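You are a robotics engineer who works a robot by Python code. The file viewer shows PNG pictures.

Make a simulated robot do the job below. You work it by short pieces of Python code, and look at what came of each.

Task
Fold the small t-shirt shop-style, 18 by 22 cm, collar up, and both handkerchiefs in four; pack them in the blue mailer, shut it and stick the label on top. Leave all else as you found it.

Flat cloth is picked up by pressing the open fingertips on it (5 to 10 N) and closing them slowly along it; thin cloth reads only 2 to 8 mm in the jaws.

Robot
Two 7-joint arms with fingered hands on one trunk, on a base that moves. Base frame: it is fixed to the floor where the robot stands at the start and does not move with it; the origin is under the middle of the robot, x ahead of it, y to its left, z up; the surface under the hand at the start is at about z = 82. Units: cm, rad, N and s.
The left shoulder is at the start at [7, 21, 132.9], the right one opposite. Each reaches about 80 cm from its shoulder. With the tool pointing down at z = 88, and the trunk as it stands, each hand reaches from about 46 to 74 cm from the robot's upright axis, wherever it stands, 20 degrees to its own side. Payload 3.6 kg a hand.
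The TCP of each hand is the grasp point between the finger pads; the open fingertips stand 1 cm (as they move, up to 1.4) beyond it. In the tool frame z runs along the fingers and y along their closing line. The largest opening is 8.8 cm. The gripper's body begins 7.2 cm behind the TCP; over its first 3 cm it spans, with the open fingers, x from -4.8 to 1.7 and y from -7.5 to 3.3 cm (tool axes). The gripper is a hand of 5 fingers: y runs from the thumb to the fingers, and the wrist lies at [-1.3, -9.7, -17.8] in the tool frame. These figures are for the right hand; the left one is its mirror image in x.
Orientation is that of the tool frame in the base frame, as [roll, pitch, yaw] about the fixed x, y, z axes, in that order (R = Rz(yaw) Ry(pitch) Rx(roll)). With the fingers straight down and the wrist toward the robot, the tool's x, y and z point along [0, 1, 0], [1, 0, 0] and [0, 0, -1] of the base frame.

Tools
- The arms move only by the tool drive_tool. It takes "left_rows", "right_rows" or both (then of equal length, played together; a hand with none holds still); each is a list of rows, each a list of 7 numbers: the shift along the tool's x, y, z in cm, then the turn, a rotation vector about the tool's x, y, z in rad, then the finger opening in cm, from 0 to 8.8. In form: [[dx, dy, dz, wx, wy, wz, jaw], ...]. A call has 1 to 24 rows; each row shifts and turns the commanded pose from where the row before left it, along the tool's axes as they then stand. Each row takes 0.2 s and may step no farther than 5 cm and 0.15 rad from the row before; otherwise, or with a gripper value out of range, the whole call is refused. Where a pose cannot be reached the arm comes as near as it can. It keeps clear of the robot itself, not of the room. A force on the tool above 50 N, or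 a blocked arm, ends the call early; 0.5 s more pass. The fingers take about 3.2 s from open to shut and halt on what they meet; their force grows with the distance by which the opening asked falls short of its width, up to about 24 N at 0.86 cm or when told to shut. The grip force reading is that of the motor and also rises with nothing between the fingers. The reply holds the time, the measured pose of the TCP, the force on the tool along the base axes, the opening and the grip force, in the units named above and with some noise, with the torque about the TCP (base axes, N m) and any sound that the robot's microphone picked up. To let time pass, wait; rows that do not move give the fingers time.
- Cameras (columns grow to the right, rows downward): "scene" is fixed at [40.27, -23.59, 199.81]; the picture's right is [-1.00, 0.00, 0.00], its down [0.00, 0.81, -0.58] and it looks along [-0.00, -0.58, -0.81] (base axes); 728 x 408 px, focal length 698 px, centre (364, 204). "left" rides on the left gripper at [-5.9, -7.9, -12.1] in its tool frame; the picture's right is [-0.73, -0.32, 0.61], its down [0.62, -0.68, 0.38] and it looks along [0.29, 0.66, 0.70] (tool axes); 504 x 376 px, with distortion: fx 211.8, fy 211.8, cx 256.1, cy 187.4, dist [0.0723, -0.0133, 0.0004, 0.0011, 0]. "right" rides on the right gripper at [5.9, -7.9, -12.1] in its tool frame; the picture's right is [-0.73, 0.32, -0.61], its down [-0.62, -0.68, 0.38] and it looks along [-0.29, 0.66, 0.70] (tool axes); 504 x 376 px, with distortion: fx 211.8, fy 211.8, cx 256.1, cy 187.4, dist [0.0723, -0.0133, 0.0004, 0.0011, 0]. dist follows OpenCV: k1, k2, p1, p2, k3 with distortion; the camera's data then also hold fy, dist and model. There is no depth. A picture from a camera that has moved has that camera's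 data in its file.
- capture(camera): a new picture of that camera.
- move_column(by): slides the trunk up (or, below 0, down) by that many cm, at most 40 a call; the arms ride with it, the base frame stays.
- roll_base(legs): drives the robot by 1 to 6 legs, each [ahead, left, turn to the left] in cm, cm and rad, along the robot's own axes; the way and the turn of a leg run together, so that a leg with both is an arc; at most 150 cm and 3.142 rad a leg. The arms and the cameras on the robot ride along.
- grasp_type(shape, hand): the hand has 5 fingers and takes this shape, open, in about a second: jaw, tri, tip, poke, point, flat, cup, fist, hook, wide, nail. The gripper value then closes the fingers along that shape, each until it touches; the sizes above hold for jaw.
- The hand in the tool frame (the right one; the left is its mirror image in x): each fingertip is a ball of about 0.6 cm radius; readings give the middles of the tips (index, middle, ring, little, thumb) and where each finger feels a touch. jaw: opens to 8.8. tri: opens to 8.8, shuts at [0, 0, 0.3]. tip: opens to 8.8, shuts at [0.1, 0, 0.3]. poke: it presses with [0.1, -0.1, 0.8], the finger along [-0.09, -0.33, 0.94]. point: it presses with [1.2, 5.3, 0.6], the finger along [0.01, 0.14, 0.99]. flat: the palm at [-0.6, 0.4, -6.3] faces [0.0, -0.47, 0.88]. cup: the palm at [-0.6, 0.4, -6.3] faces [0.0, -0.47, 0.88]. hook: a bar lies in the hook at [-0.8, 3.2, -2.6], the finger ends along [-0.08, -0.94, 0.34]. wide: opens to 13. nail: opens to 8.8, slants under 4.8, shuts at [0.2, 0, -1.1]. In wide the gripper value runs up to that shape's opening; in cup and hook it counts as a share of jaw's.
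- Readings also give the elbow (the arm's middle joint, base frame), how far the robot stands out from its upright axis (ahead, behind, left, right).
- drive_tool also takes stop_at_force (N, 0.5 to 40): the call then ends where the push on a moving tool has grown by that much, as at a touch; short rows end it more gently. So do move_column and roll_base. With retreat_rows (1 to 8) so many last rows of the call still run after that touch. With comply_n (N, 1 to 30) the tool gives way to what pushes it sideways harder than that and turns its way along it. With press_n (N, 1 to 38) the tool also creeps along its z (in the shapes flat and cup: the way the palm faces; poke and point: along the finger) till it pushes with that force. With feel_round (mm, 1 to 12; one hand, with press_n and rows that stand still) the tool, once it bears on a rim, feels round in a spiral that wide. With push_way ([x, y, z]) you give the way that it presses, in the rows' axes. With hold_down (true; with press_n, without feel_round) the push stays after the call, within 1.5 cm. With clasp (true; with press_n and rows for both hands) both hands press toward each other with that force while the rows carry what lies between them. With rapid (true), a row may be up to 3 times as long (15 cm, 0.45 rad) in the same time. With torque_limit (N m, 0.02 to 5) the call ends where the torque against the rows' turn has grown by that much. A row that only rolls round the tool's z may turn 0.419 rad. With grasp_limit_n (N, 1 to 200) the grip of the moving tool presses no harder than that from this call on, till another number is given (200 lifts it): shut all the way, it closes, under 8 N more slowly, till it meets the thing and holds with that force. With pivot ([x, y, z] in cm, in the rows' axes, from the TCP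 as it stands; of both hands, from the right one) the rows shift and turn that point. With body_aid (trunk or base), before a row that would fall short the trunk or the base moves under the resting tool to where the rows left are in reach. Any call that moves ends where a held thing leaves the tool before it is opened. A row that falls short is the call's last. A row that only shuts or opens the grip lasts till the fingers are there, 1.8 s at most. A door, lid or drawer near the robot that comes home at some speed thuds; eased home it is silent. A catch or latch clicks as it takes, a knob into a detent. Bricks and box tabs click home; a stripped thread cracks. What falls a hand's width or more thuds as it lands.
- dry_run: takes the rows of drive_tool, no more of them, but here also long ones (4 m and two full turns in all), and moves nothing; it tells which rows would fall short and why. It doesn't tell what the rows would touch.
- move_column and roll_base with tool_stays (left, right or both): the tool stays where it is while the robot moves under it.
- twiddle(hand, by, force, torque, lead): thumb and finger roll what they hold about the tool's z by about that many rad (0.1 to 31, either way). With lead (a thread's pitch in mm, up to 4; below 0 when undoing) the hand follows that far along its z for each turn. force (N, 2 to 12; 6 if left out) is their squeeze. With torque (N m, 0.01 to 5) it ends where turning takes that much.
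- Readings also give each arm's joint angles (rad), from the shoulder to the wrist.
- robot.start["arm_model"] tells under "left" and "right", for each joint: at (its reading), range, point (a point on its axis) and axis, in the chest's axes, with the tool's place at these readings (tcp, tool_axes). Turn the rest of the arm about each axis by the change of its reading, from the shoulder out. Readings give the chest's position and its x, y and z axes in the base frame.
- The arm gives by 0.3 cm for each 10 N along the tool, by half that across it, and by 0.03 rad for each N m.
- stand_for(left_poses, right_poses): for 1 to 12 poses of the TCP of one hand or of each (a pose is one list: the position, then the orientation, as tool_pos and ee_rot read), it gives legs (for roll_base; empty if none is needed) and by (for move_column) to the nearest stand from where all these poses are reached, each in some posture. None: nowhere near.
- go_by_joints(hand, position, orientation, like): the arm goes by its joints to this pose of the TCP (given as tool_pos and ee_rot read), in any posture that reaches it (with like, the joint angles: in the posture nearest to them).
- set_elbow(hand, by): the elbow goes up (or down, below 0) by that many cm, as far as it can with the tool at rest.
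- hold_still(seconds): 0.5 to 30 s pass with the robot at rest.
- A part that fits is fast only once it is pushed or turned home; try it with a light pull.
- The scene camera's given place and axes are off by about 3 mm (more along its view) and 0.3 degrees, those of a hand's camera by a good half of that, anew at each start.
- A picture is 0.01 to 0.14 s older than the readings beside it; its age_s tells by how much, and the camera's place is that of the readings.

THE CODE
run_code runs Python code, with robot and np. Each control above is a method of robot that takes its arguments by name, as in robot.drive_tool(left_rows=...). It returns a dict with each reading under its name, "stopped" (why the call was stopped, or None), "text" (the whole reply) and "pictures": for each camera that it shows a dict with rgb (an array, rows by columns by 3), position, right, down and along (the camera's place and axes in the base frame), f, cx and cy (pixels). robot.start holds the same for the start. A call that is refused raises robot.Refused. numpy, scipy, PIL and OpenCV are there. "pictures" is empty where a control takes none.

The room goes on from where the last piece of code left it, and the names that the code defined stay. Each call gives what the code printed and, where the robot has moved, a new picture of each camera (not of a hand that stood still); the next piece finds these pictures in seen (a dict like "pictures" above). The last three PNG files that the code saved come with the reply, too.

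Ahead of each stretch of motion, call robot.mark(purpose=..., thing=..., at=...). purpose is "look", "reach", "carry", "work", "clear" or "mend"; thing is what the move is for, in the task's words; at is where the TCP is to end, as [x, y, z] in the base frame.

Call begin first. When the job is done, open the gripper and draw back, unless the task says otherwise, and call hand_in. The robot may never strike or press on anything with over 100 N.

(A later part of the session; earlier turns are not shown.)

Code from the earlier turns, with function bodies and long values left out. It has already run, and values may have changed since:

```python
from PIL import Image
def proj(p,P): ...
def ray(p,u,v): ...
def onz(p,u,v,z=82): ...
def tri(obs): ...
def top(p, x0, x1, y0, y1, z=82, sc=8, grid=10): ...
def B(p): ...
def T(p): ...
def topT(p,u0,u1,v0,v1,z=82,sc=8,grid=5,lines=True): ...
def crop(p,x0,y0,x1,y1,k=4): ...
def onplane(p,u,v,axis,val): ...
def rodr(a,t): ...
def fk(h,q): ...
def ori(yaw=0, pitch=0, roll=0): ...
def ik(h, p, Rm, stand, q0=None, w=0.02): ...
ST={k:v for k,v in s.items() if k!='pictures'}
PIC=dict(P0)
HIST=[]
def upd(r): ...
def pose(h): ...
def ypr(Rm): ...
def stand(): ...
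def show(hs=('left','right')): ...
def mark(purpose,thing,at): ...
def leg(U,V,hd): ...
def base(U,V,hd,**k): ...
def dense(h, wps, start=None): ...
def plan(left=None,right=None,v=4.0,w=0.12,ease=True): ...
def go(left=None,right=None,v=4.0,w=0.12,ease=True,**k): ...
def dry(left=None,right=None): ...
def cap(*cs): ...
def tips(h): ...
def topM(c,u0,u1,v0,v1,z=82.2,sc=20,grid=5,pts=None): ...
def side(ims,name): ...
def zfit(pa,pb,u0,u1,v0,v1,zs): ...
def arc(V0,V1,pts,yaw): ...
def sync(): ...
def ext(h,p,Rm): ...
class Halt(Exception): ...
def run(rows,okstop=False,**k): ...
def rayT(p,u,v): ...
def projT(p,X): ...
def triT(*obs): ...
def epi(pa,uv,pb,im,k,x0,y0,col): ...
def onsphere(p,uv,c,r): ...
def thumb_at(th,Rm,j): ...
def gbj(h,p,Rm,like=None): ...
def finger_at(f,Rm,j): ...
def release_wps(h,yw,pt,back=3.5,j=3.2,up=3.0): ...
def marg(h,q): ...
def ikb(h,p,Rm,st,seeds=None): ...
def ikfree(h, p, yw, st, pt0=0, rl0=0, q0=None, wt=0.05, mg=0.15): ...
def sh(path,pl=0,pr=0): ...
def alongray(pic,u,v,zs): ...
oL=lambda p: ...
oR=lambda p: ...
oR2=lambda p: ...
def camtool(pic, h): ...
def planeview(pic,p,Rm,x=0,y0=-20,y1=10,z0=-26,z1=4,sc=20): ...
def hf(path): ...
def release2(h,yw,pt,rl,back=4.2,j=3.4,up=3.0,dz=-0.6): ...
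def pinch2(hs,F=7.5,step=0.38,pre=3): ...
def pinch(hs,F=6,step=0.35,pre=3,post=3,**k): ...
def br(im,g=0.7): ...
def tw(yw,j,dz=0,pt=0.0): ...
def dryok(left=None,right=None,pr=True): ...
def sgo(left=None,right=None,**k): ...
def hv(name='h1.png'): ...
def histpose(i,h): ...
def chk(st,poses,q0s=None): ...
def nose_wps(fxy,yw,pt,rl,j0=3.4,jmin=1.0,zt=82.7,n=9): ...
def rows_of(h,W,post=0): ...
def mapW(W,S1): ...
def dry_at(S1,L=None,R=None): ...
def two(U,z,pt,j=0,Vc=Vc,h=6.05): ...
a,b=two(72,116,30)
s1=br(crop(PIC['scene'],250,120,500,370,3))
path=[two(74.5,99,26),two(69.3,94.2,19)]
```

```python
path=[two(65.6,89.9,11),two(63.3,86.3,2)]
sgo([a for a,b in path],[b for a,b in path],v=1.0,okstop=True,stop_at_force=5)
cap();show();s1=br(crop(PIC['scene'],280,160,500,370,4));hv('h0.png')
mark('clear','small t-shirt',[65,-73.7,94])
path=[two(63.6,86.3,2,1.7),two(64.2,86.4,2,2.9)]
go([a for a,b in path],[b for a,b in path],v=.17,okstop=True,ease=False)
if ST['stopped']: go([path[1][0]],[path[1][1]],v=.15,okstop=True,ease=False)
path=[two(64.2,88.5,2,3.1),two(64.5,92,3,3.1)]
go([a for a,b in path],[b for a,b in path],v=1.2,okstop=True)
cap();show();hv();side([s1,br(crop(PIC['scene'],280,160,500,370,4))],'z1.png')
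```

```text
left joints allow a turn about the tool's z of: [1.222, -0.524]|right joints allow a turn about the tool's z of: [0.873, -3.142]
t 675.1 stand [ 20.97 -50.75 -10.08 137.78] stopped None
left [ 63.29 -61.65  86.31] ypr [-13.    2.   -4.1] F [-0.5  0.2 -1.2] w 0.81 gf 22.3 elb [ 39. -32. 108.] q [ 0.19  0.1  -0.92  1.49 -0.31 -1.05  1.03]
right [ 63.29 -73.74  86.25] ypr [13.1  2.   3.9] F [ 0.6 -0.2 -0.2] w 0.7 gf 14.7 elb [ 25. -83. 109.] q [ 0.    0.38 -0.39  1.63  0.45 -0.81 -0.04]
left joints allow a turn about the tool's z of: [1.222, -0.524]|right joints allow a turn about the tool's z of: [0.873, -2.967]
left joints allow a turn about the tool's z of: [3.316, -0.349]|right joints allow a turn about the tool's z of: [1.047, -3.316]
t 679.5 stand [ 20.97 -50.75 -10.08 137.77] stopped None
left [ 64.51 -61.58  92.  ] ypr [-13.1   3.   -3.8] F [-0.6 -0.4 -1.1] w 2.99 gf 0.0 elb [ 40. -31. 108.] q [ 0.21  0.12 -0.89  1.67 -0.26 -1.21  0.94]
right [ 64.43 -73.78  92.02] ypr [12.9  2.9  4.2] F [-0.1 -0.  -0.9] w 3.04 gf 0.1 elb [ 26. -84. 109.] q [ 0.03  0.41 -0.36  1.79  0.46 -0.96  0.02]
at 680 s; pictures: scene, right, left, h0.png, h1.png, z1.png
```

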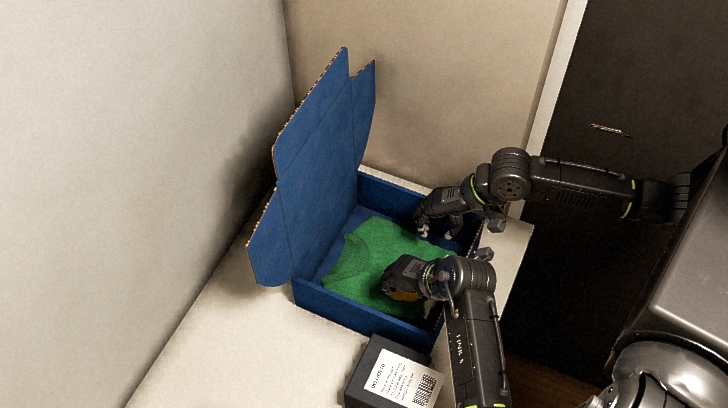

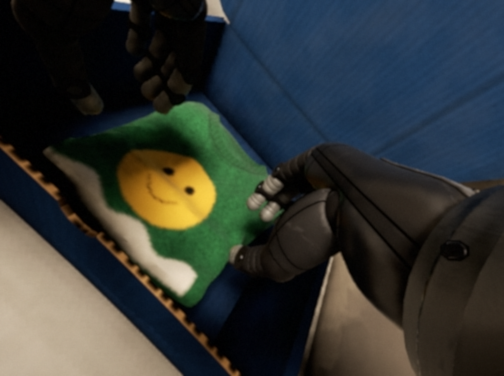

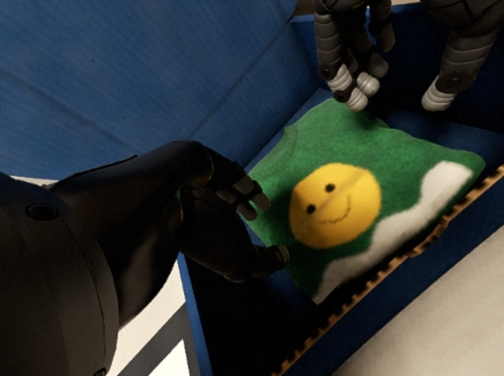

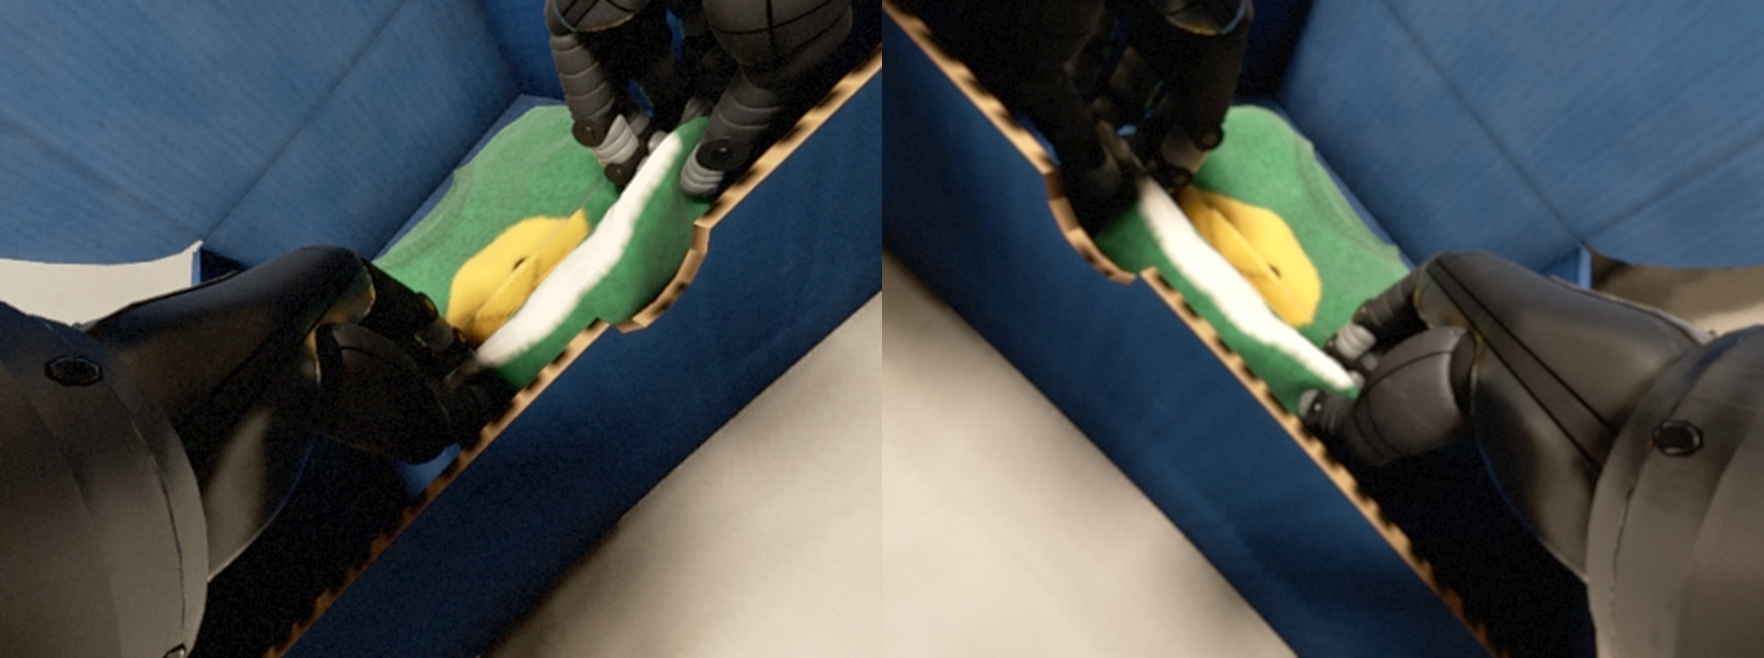

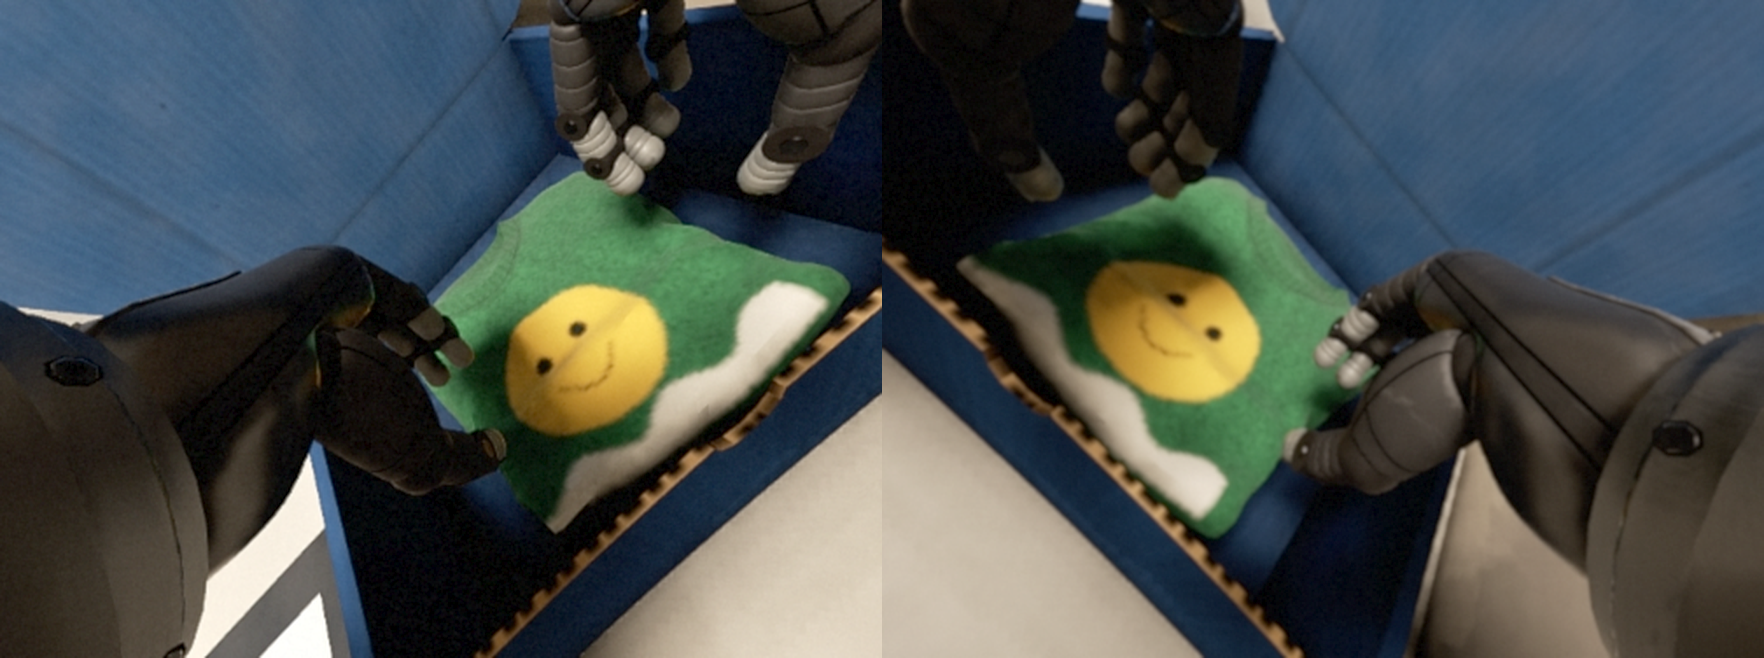

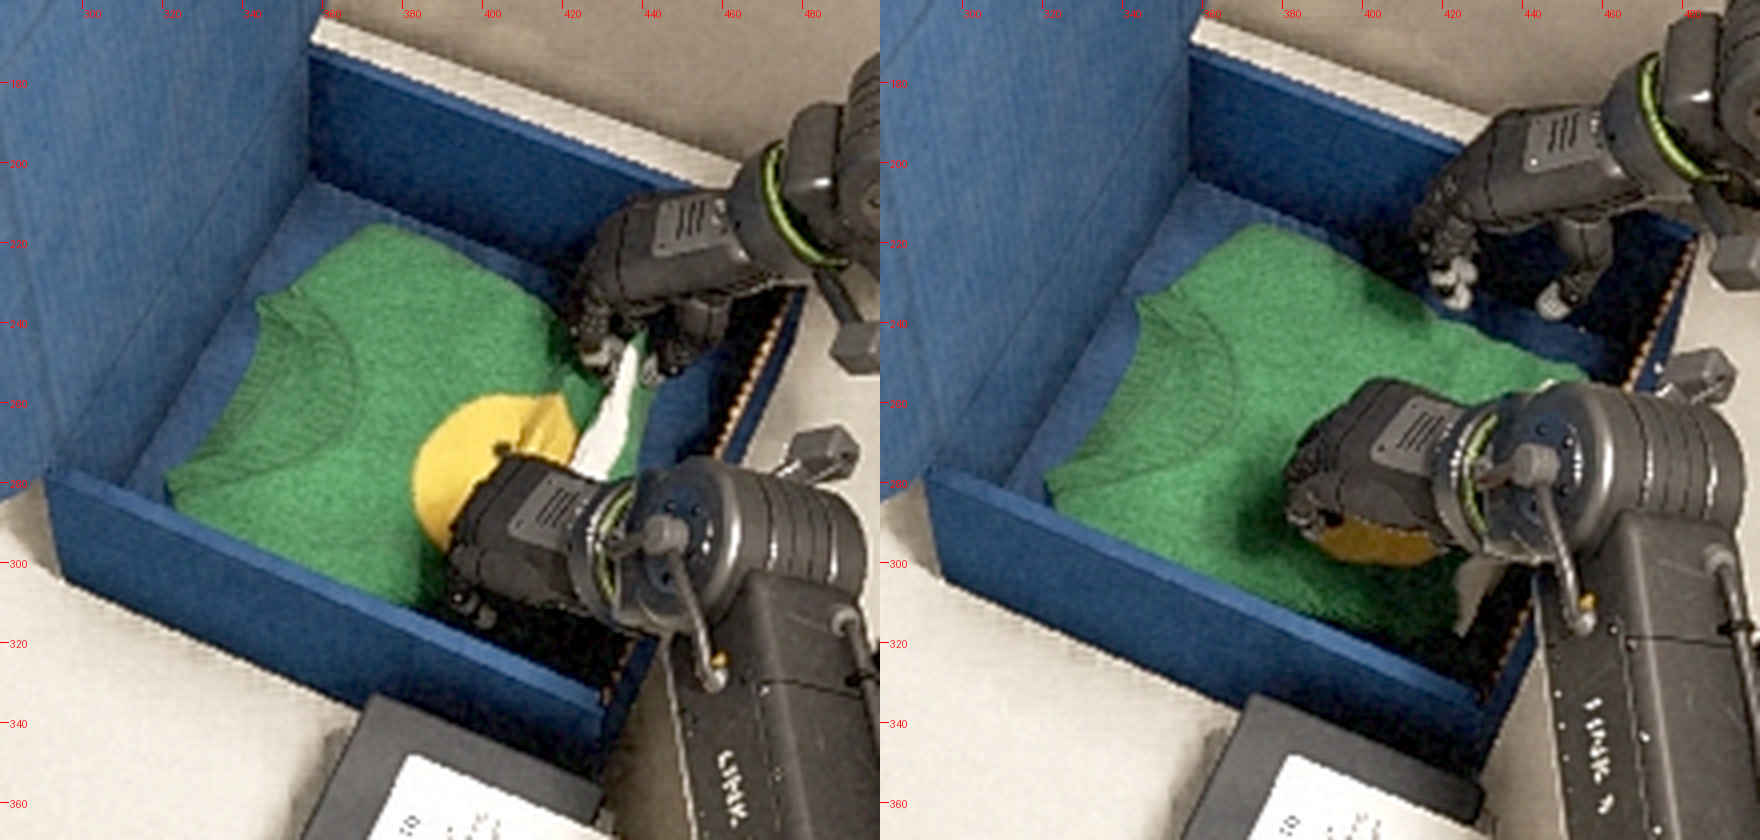

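```python
mark('reach','orange handkerchief',[60.5,-30.8,84])
L=[([64.5,-60,96.5],ori(-13,8,-3),3.2),([63,-47,99],ori(-16,12,0),3.4),([60.5,-33,96],ori(-18,12,0),3.4),([59.5,-28.5,91.5],ori(-18,12,0),3.4)]
Rw=[([64.5,-75,96.5],ori(11,8,3),3.1),([64,-80,101],ori(6,15,0),3.1),([63.5,-83,103],ori(4,20,0),3.1),([63.5,-83.5,103.5],ori(4,21,0),3.1)]
sgo(L,Rw,v=3.0)
cap();show();hv()
side([br(topM('left',53,77,-42,-20,83.3,28,2)),br(topM('scene',55,87,-83,-53,84.8,24,2,pts=[]))],'z1.png')
```

```text
left joints allow a turn about the tool's z of: [0.698, -1.571]|right joints allow a turn about the tool's z of: [0.873, -4.538]
t 683.9 stand [ 20.97 -50.75 -10.08 137.79] stopped None
left [ 59.55 -28.57  91.46] ypr [-18.   12.3   0. ] F [-0.2  0.2 -1.1] w 3.34 gf 0.1 elb [ 31.  -4. 122.] q [-0.5   1.07 -0.45  2.07 -0.41 -0.56  1.35]
right [ 63.52 -83.56 103.48] ypr [ 4.2 20.9  0.1] F [-0.4  0.1 -0.8] w 3.04 gf 0.1 elb [ 19. -88. 112.] q [-0.19  0.57 -0.03  2.11  0.5  -0.81  0.08]
at 684 s; pictures: scene, right, left, h1.png, z1.png
```

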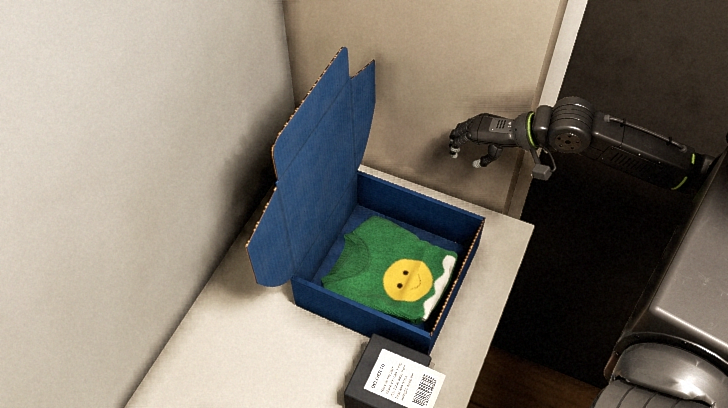

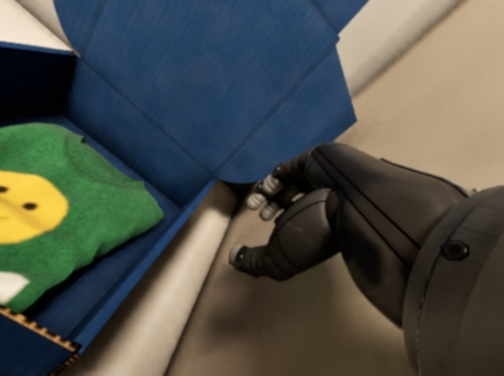

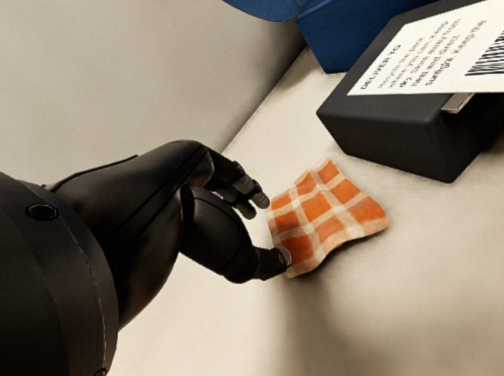

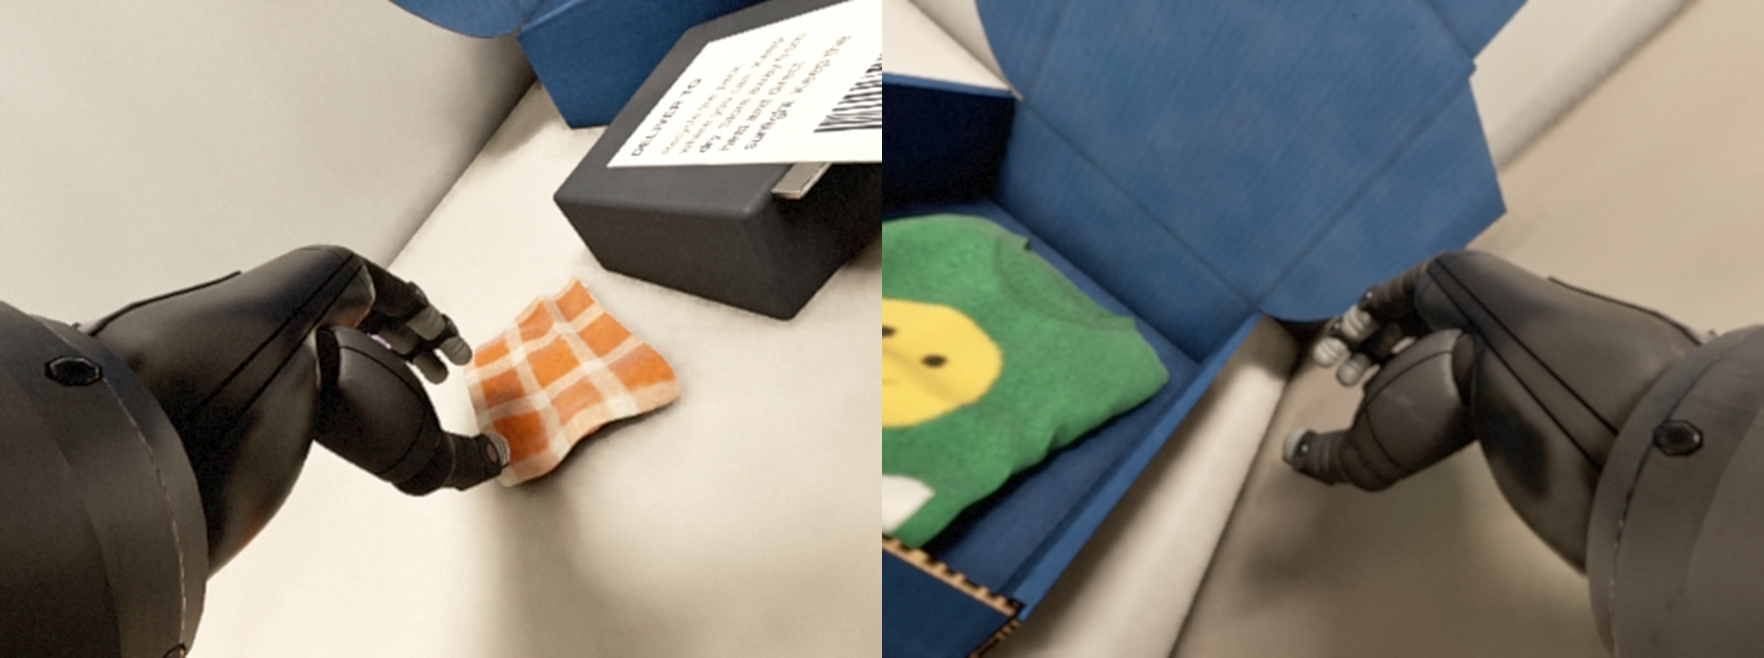

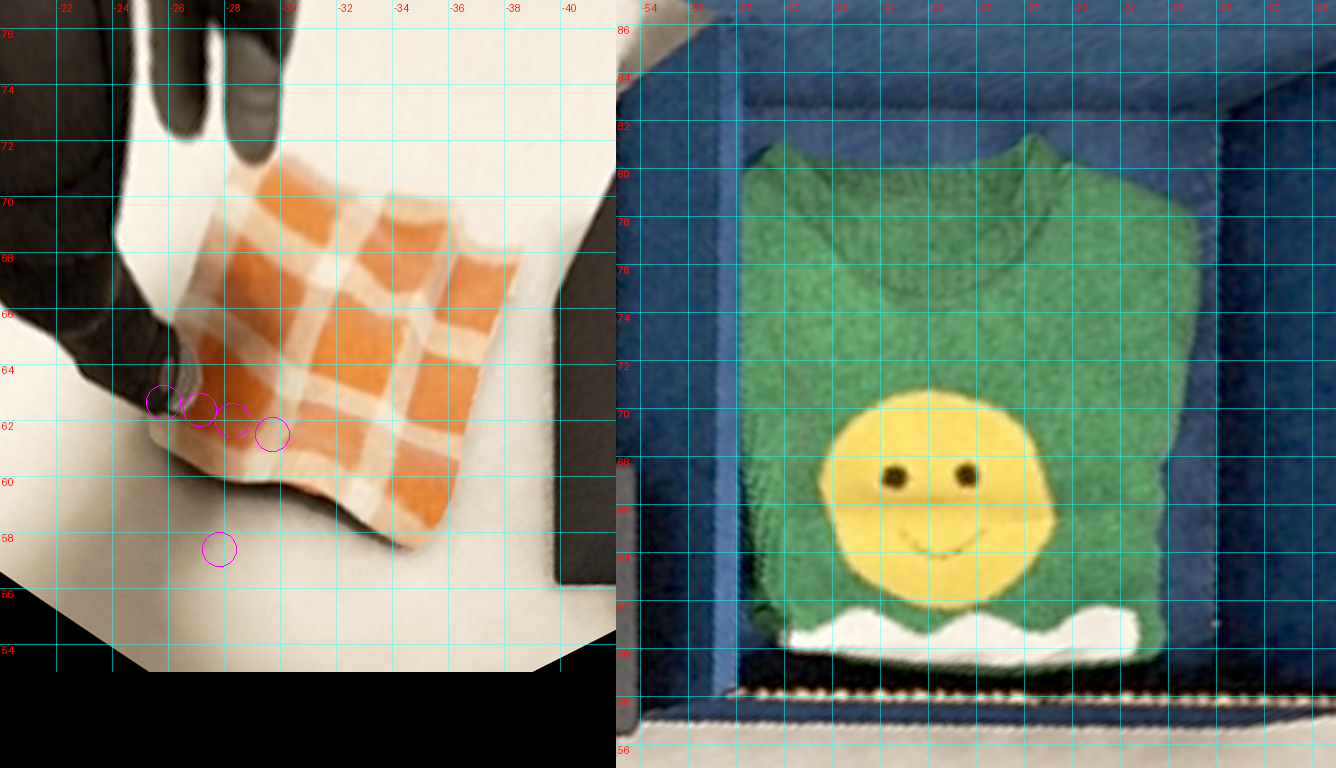

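```python
NO=nose_wps((62.8,-31.6),-19,20,0,j0=4.0,jmin=.7,zt=82.8,n=11)
sgo([(NO[0][0]+[0,0,2.5],ori(-19,17,0),4.0),NO[0]],v=[1.8,1.0])
cap('left');a=br(Image.fromarray(PIC['left']['rgb']).resize((882,658),Image.LANCZOS));show(['left'])
run({'left_rows':rows_of('left',NO[1:],3)},okstop=True,grasp_limit_n=14)
show(['left'])
mark('carry','orange handkerchief',[73.5,-67.5,87])
pl,Rl=pose('left')
go([(pl+[0,0,1.2],Rl,0),(pl+[1.2,-.4,4.5],Rl,0)],v=1.0,okstop=True)
cap();show(['left']);print(ST['left_fingertips'])
side([a,br(Image.fromarray(PIC['left']['rgb']).resize((882,658),Image.LANCZOS))],'h1.png')
```

```text
left joints allow a turn about the tool's z of: [4.712, -1.571]
t 685.9 stand [ 20.97 -50.75 -10.08 137.8 ] stopped None
left [ 60.31 -30.79  83.9 ] ypr [-19.3  19.7  -0.1] F [-1.1 -1.3  1.2] w 3.94 gf 0.0 elb [ 26. -12. 114.] q [-0.48  0.64 -0.33  1.72 -0.82 -0.22  1.36]
left joints allow a turn about the tool's z of: [4.887, -1.571]
t 689.4 stand [ 20.97 -50.75 -10.08 137.79] stopped None
left [ 61.9  -31.29  83.36] ypr [-18.9  20.    0.3] F [-0.3 -0.1  0.2] w 0.57 gf 13.9 elb [ 27. -13. 113.] q [-0.42  0.62 -0.35  1.67 -0.8  -0.23  1.35]
left joints allow a turn about the tool's z of: [4.712, -1.92]
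t 691.2 stand [ 20.97 -50.75 -10.08 137.76] stopped None
left [ 63.11 -31.65  87.84] ypr [-18.8  20.2   0. ] F [-0.1 -0.7 -1.6] w 0.55 gf 14.4 elb [ 30.  -9. 116.] q [-0.39  0.79 -0.45  1.84 -0.65 -0.39  1.35]
[[-0.66, 1.1, 0.43], [0.87, 1.07, 0.35], [2.48, 0.5, 0.03], [3.51, 0.56, -1.04], [-0.26, -0.07, -0.08]]
at 691 s; pictures: scene, left, h1.png
```

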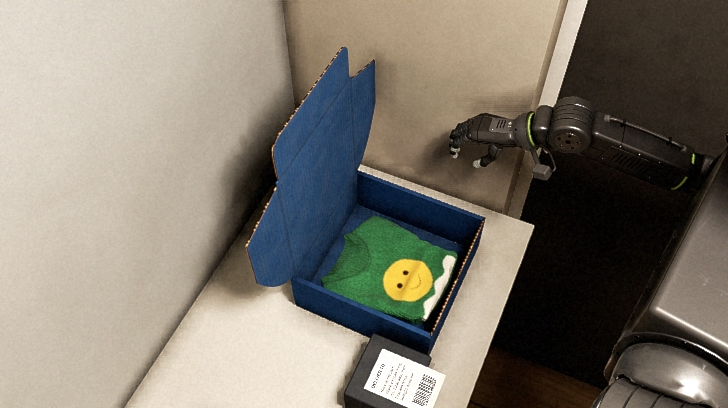

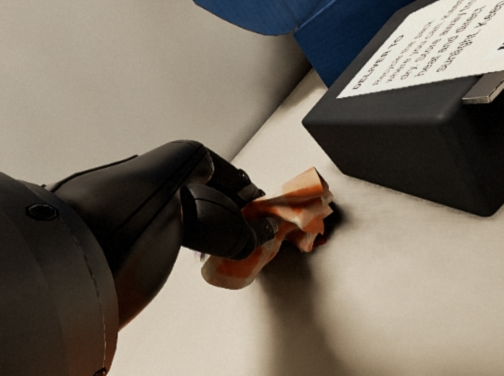

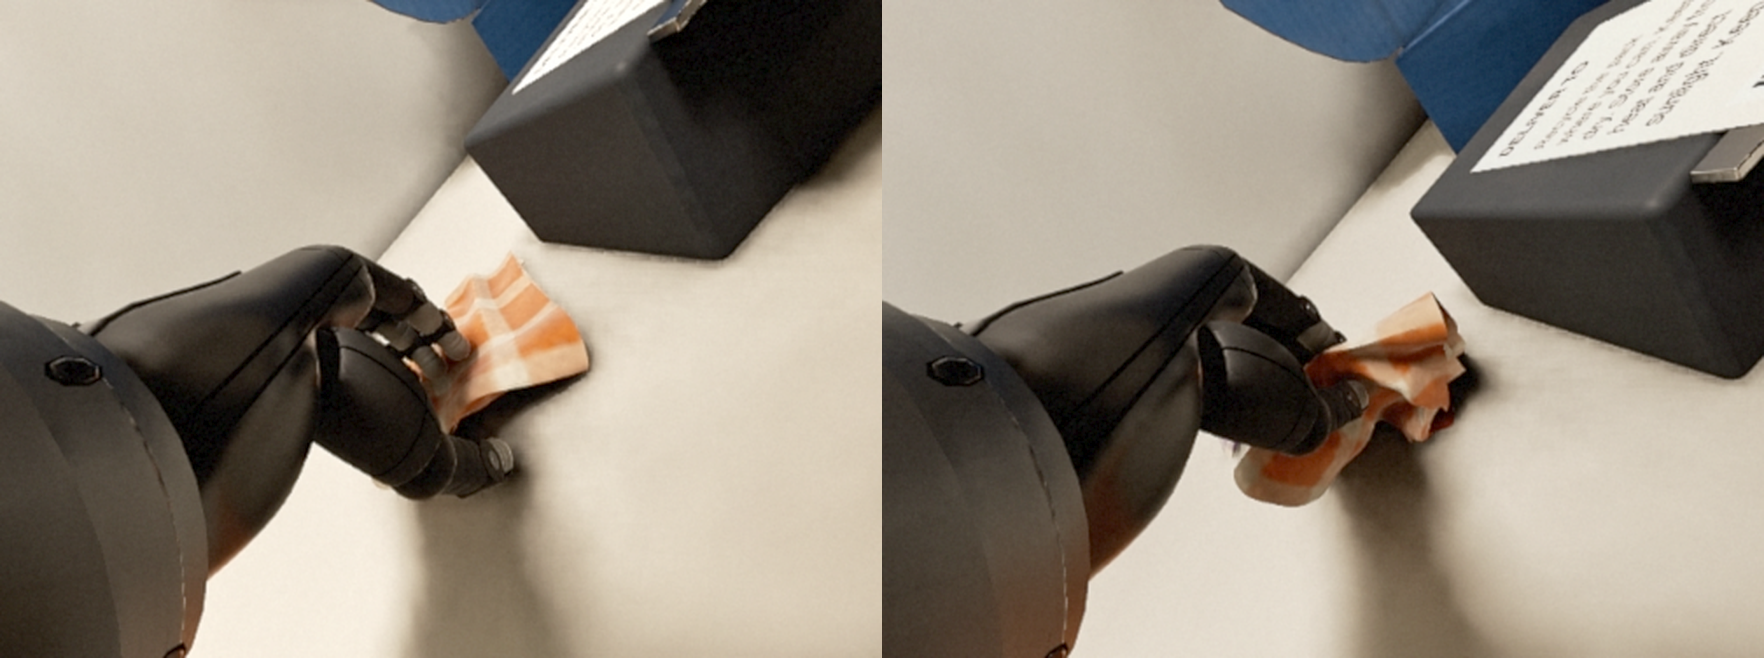

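```python
L=[([65,-32,97],ori(-19,22,0),0),([68,-40,105],ori(-16,26,0),0),([74.5,-60,105],ori(-8,28,0),0),([79.5,-67.5,98.5],ori(-3,28,0),0)]
sgo(L,v=2.6,okstop=True)
cap();show(['left']);hv()
br(crop(PIC['scene'],280,150,500,370,4)).save('z1.png')
```

```text
left joints allow a turn about the tool's z of: [1.396, -0.175]
t 696.9 stand [ 20.97 -50.75 -10.08 137.85] stopped None
left [ 79.49 -67.52  98.46] ypr [-3.2 28.   0.1] F [-0.  -0.9 -1. ] w 0.55 gf 14.2 elb [ 49. -39. 114.] q [ 0.61 -0.08 -1.07  1.12 -0.62 -1.11  1.41]
at 698 s; pictures: scene, left, h1.png, z1.png
```

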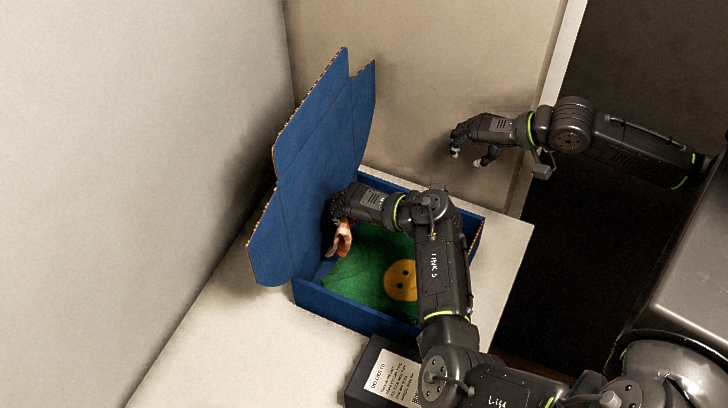

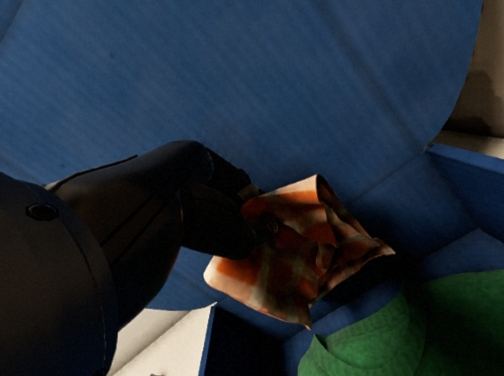

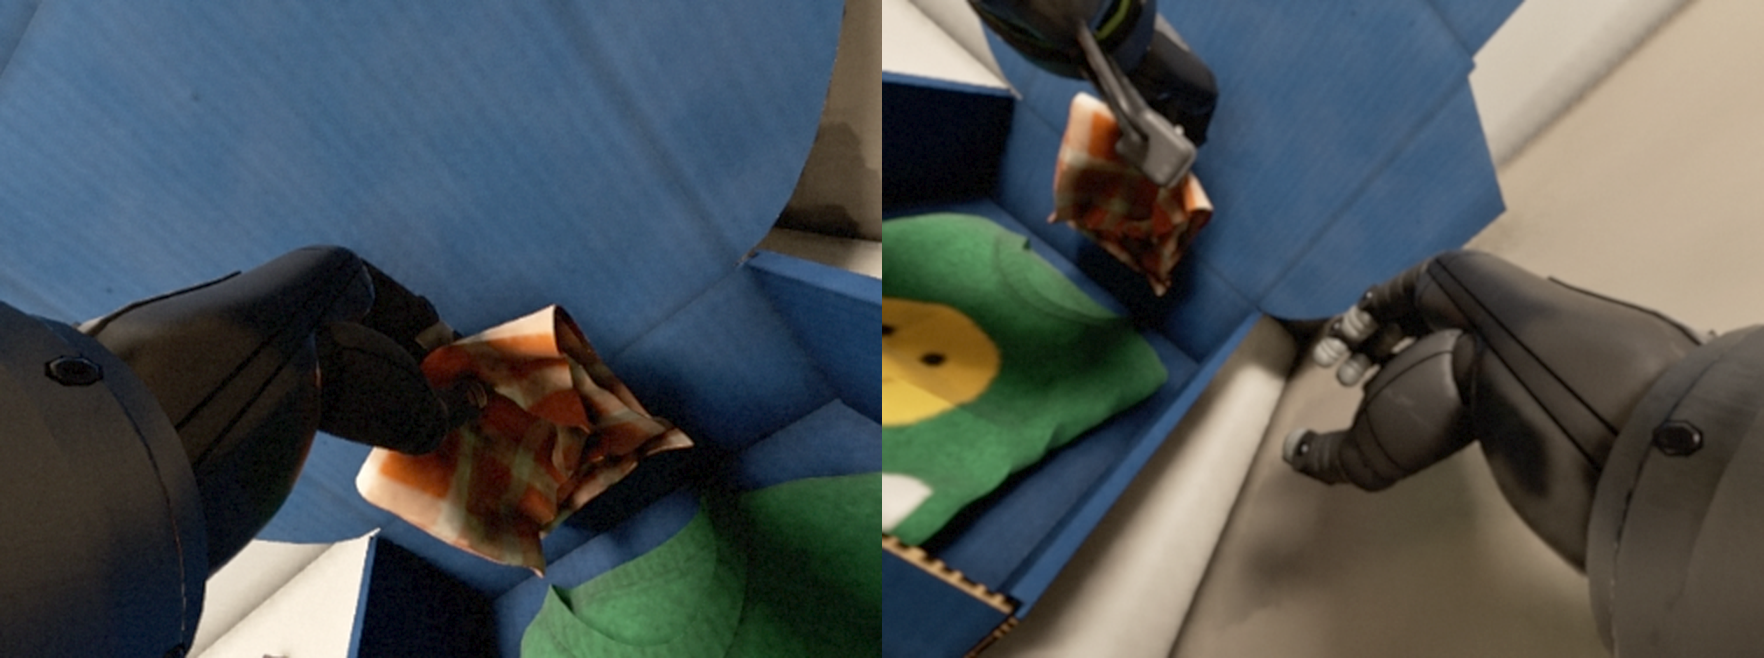

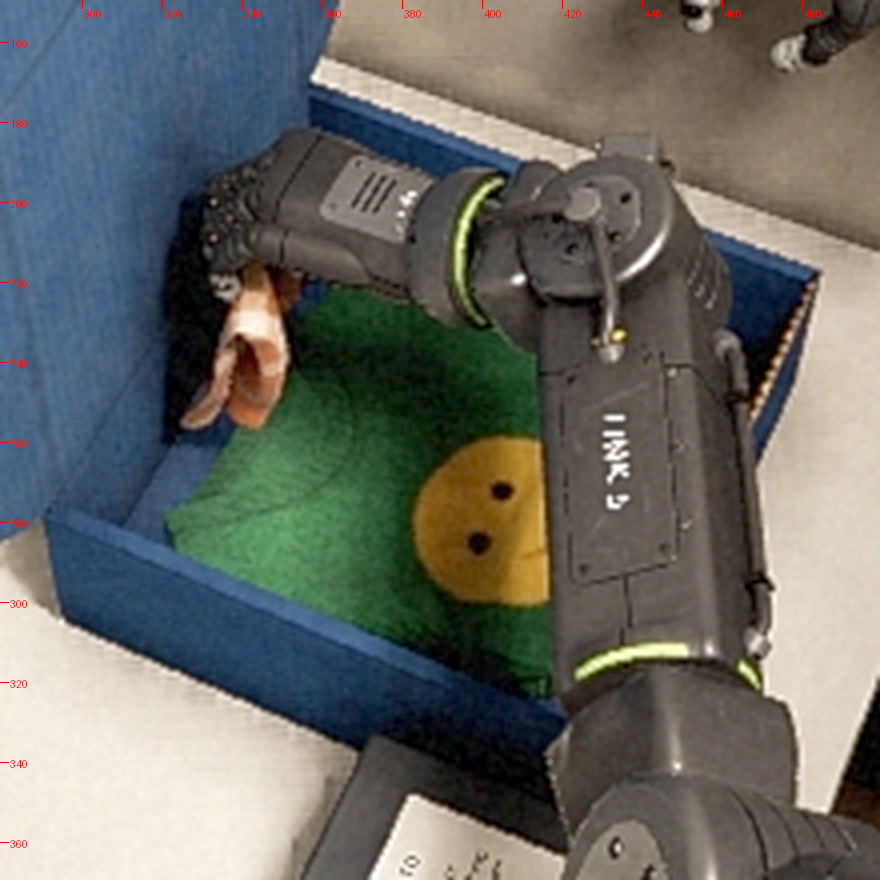

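```python
print(triT((PIC['scene'],405,272),(PIC['right'],29.7,205.5)))
H=[i for i in range(len(HIST)) if i>len(HIST)-8]
Hs=HIST[-5]
try: print(histpose(len(HIST)-5,'left')[0],triT((Hs['left'],330,187.5),(Hs['right'],190,190)),triT((Hs['left'],311,210),(Hs['right'],168.5,171)))
except Exception as e: print(e)
L=[([78.4,-67.5,94.3],ori(-3,28,0),0),([76,-67.5,90.8],ori(-3,28,0),0),([73.3,-67.5,87.9],ori(-3,27,0),0)]
sgo(L,v=1.2,okstop=True,stop_at_force=5)
cap();show(['left']);hv()
br(crop(PIC['scene'],280,150,500,370,4)).save('z1.png')
```

```text
(array([ 67.58, -67.93,  84.76]), [0.37, 0.37])
[ 64.5 -61.6  92. ] (array([ 67.66, -67.98,  84.96]), [0.14, 0.14]) (array([ 67.81, -65.  ,  84.34]), [0.16, 0.16])
left joints allow a turn about the tool's z of: [2.443, 0.0]
t 703.6 stand [ 20.97 -50.75 -10.08 137.79] stopped None
left [ 73.37 -67.53  87.84] ypr [-2.6 27.1 -0.1] F [ 0.4 -1.  -0.7] w 0.55 gf 13.9 elb [ 48. -41. 114.] q [ 0.63 -0.13 -1.49  0.83 -0.56 -1.13  1.87]
at 704 s; pictures: scene, left, h1.png, z1.png
```

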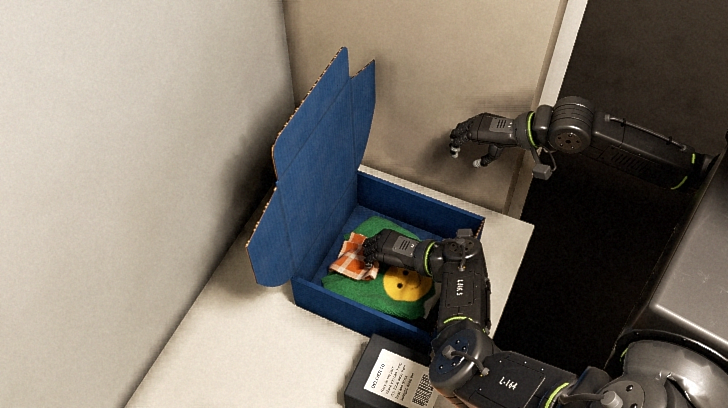

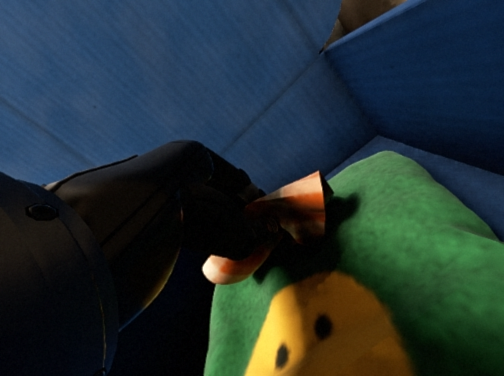

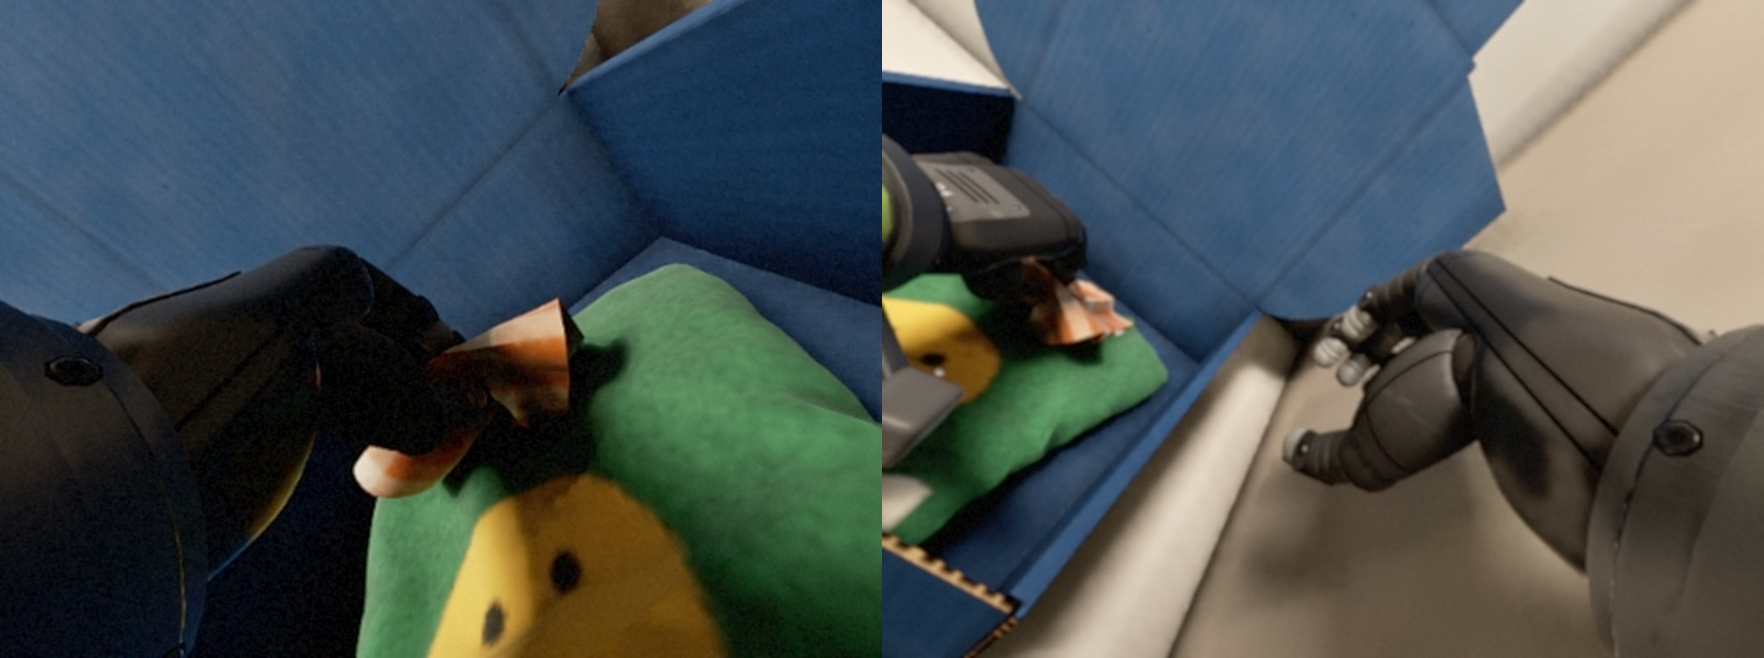

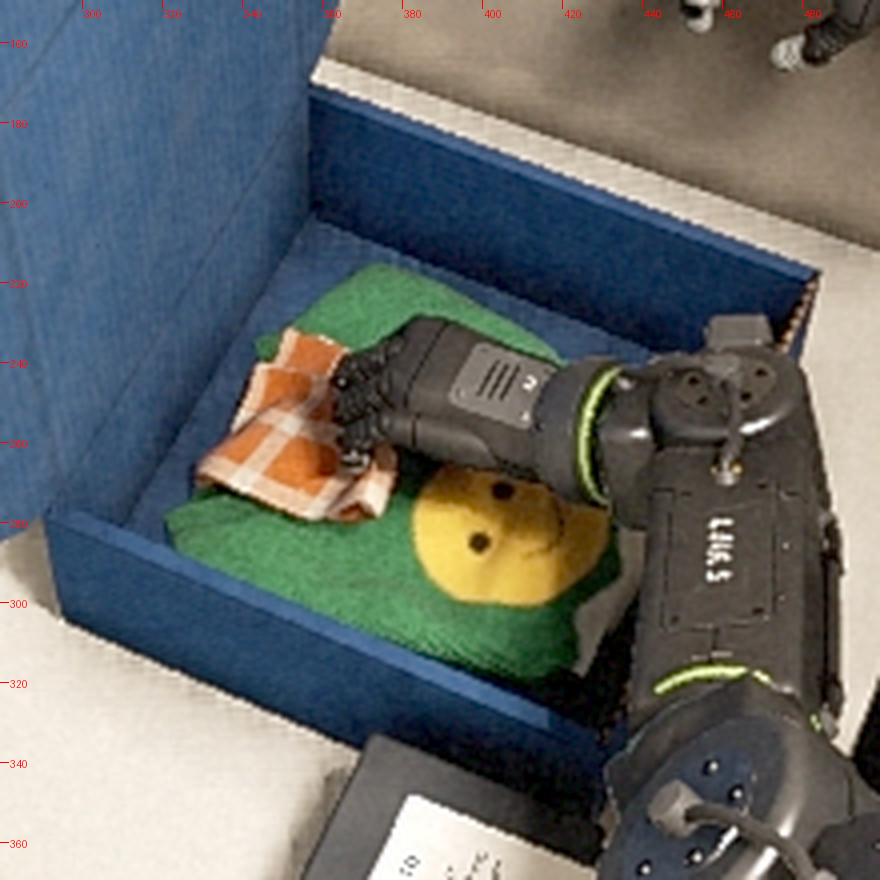

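```python
mark('clear','orange handkerchief',[70.5,-67.5,90])
W=release2('left',-3,24,0,back=3.0,j=3.5,dz=-1.1,up=3.5)
assert dryok(W)
go(W[:1],v=.4,okstop=True)
go(W[1:],v=[.35,1.2,1.5],okstop=True)
cap();show(['left']);hv()
br(crop(PIC['scene'],280,150,500,370,4)).save('z1.png')
```

```text
left joints allow a turn about the tool's z of: [1.745, 0.0]
left joints allow a turn about the tool's z of: [1.396, -0.349]
t 707.0 stand [ 20.97 -50.75 -10.08 137.78] stopped None
left [ 70.88 -67.65  90.49] ypr [-3.2 12.1  0.2] F [-0.3 -0.8 -1.5] w 3.48 gf 0.0 elb [ 51. -38. 115.] q [ 0.7  -0.03 -1.44  1.14 -0.18 -1.25  1.59]
at 707 s; pictures: scene, left, h1.png, z1.png
```

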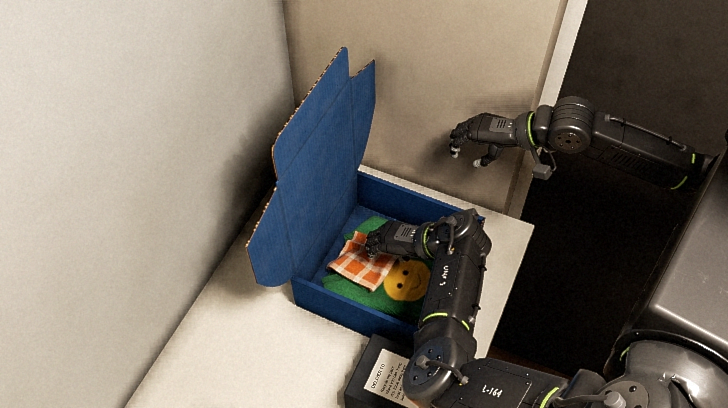

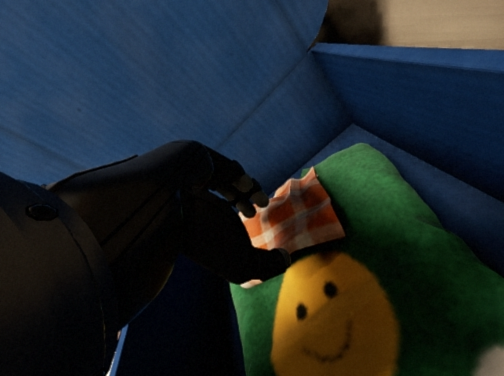

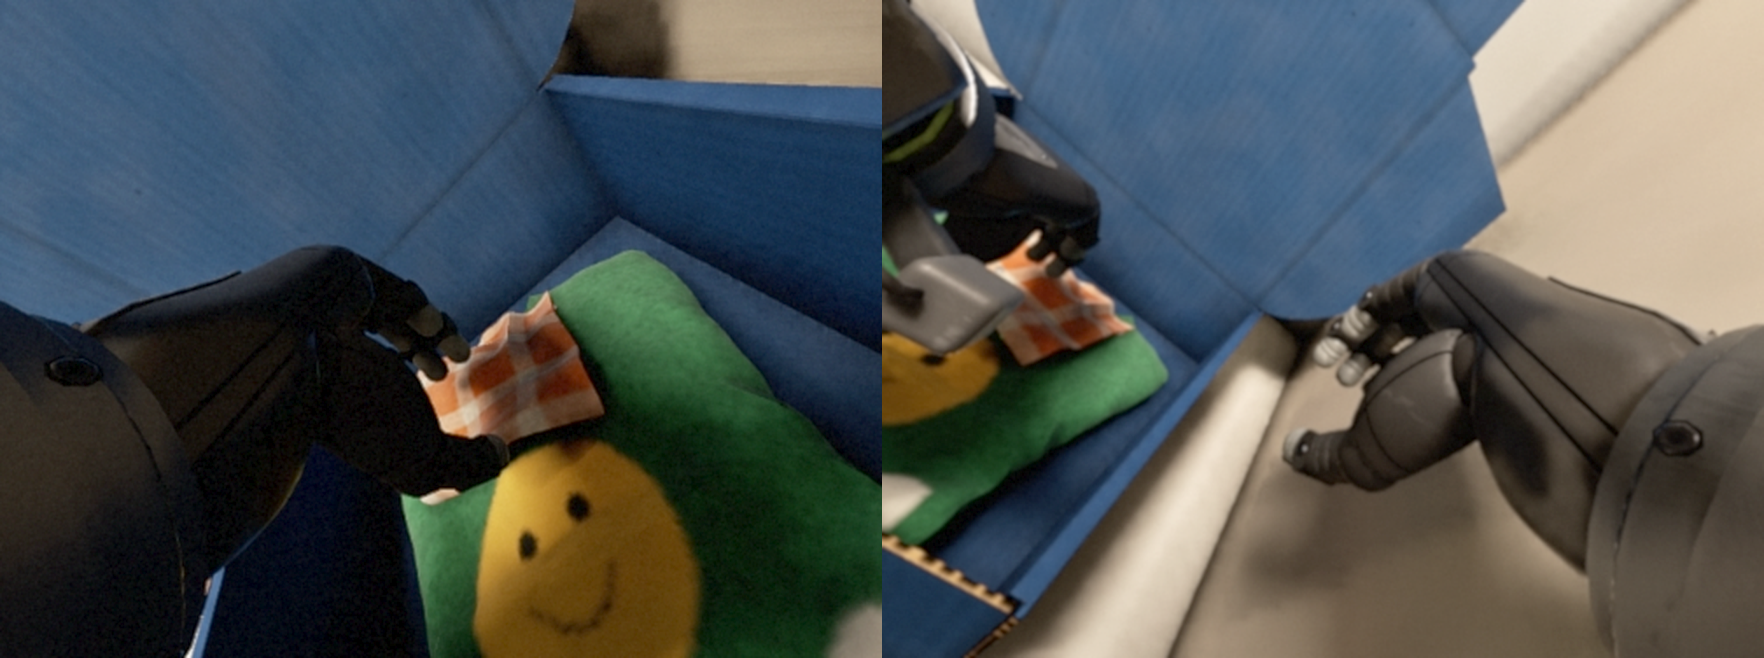

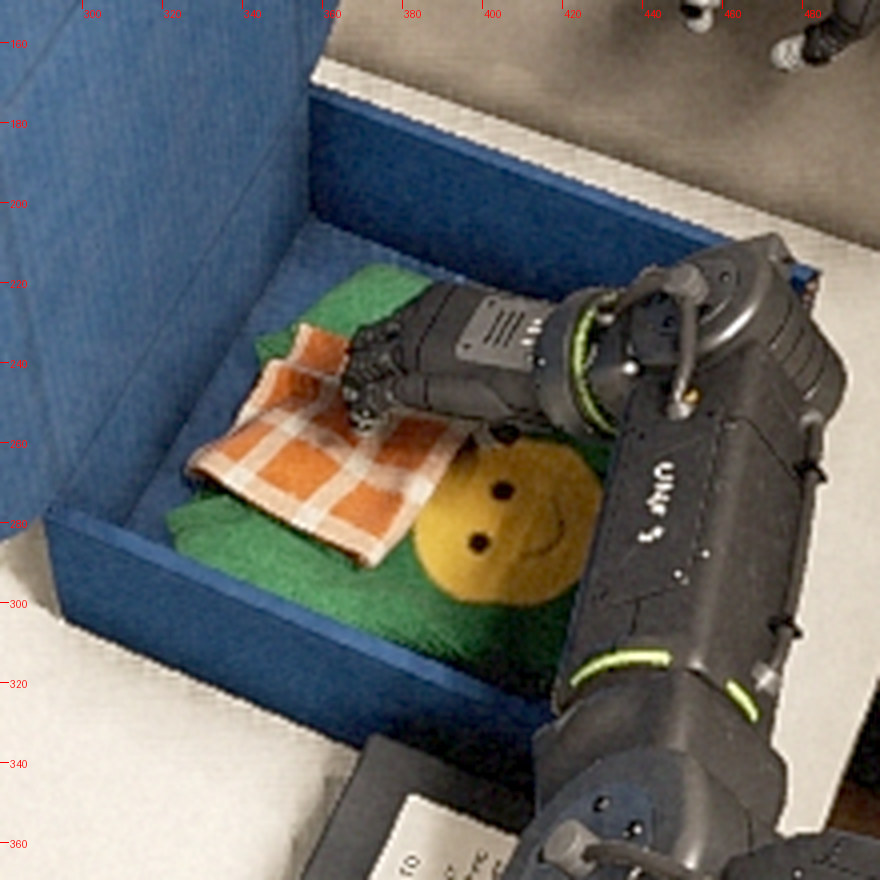

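```python
mark('reach','purple handkerchief',[81.5,-24.4,84])
L=[([70,-65,96.5],ori(-4,16,0),3.6),([71,-48,99],ori(-2,18,0),3.8),([76.5,-28,97.5],ori(6,14,0),4.0),([79,-23,95],ori(8,12,0),4.0)]
sgo(L,v=3.0)
upd(robot.move_column(by=-4))
cap();show();hv()
side([br(topM('left',74,96,-34,-14,83.3,30,2)),br(topM('scene',55,87,-83,-53,85.8,20,2,pts=[]))],'z1.png')
```

```text
left joints allow a turn about the tool's z of: [0.698, -1.571]
t 712.2 stand [ 20.97 -50.75 -10.08 133.77] stopped None
left [ 79.02 -22.83  90.92] ypr [ 7.7 12.   0.1] F [ 0.  -0.5 -0.3] w 3.94 gf 0.1 elb [ 41. -10. 114.] q [ 0.12  0.88 -0.49  1.68  0.09 -0.82  1.08]
right [ 63.48 -83.57  99.49] ypr [ 4.2 20.9  0.1] F [-0.7  0.1 -0.3] w 3.04 gf 0.1 elb [ 19. -88. 108.] q [-0.2   0.56 -0.03  2.12  0.5  -0.81  0.08]
at 712 s; pictures: scene, right, left, h1.png, z1.png
```

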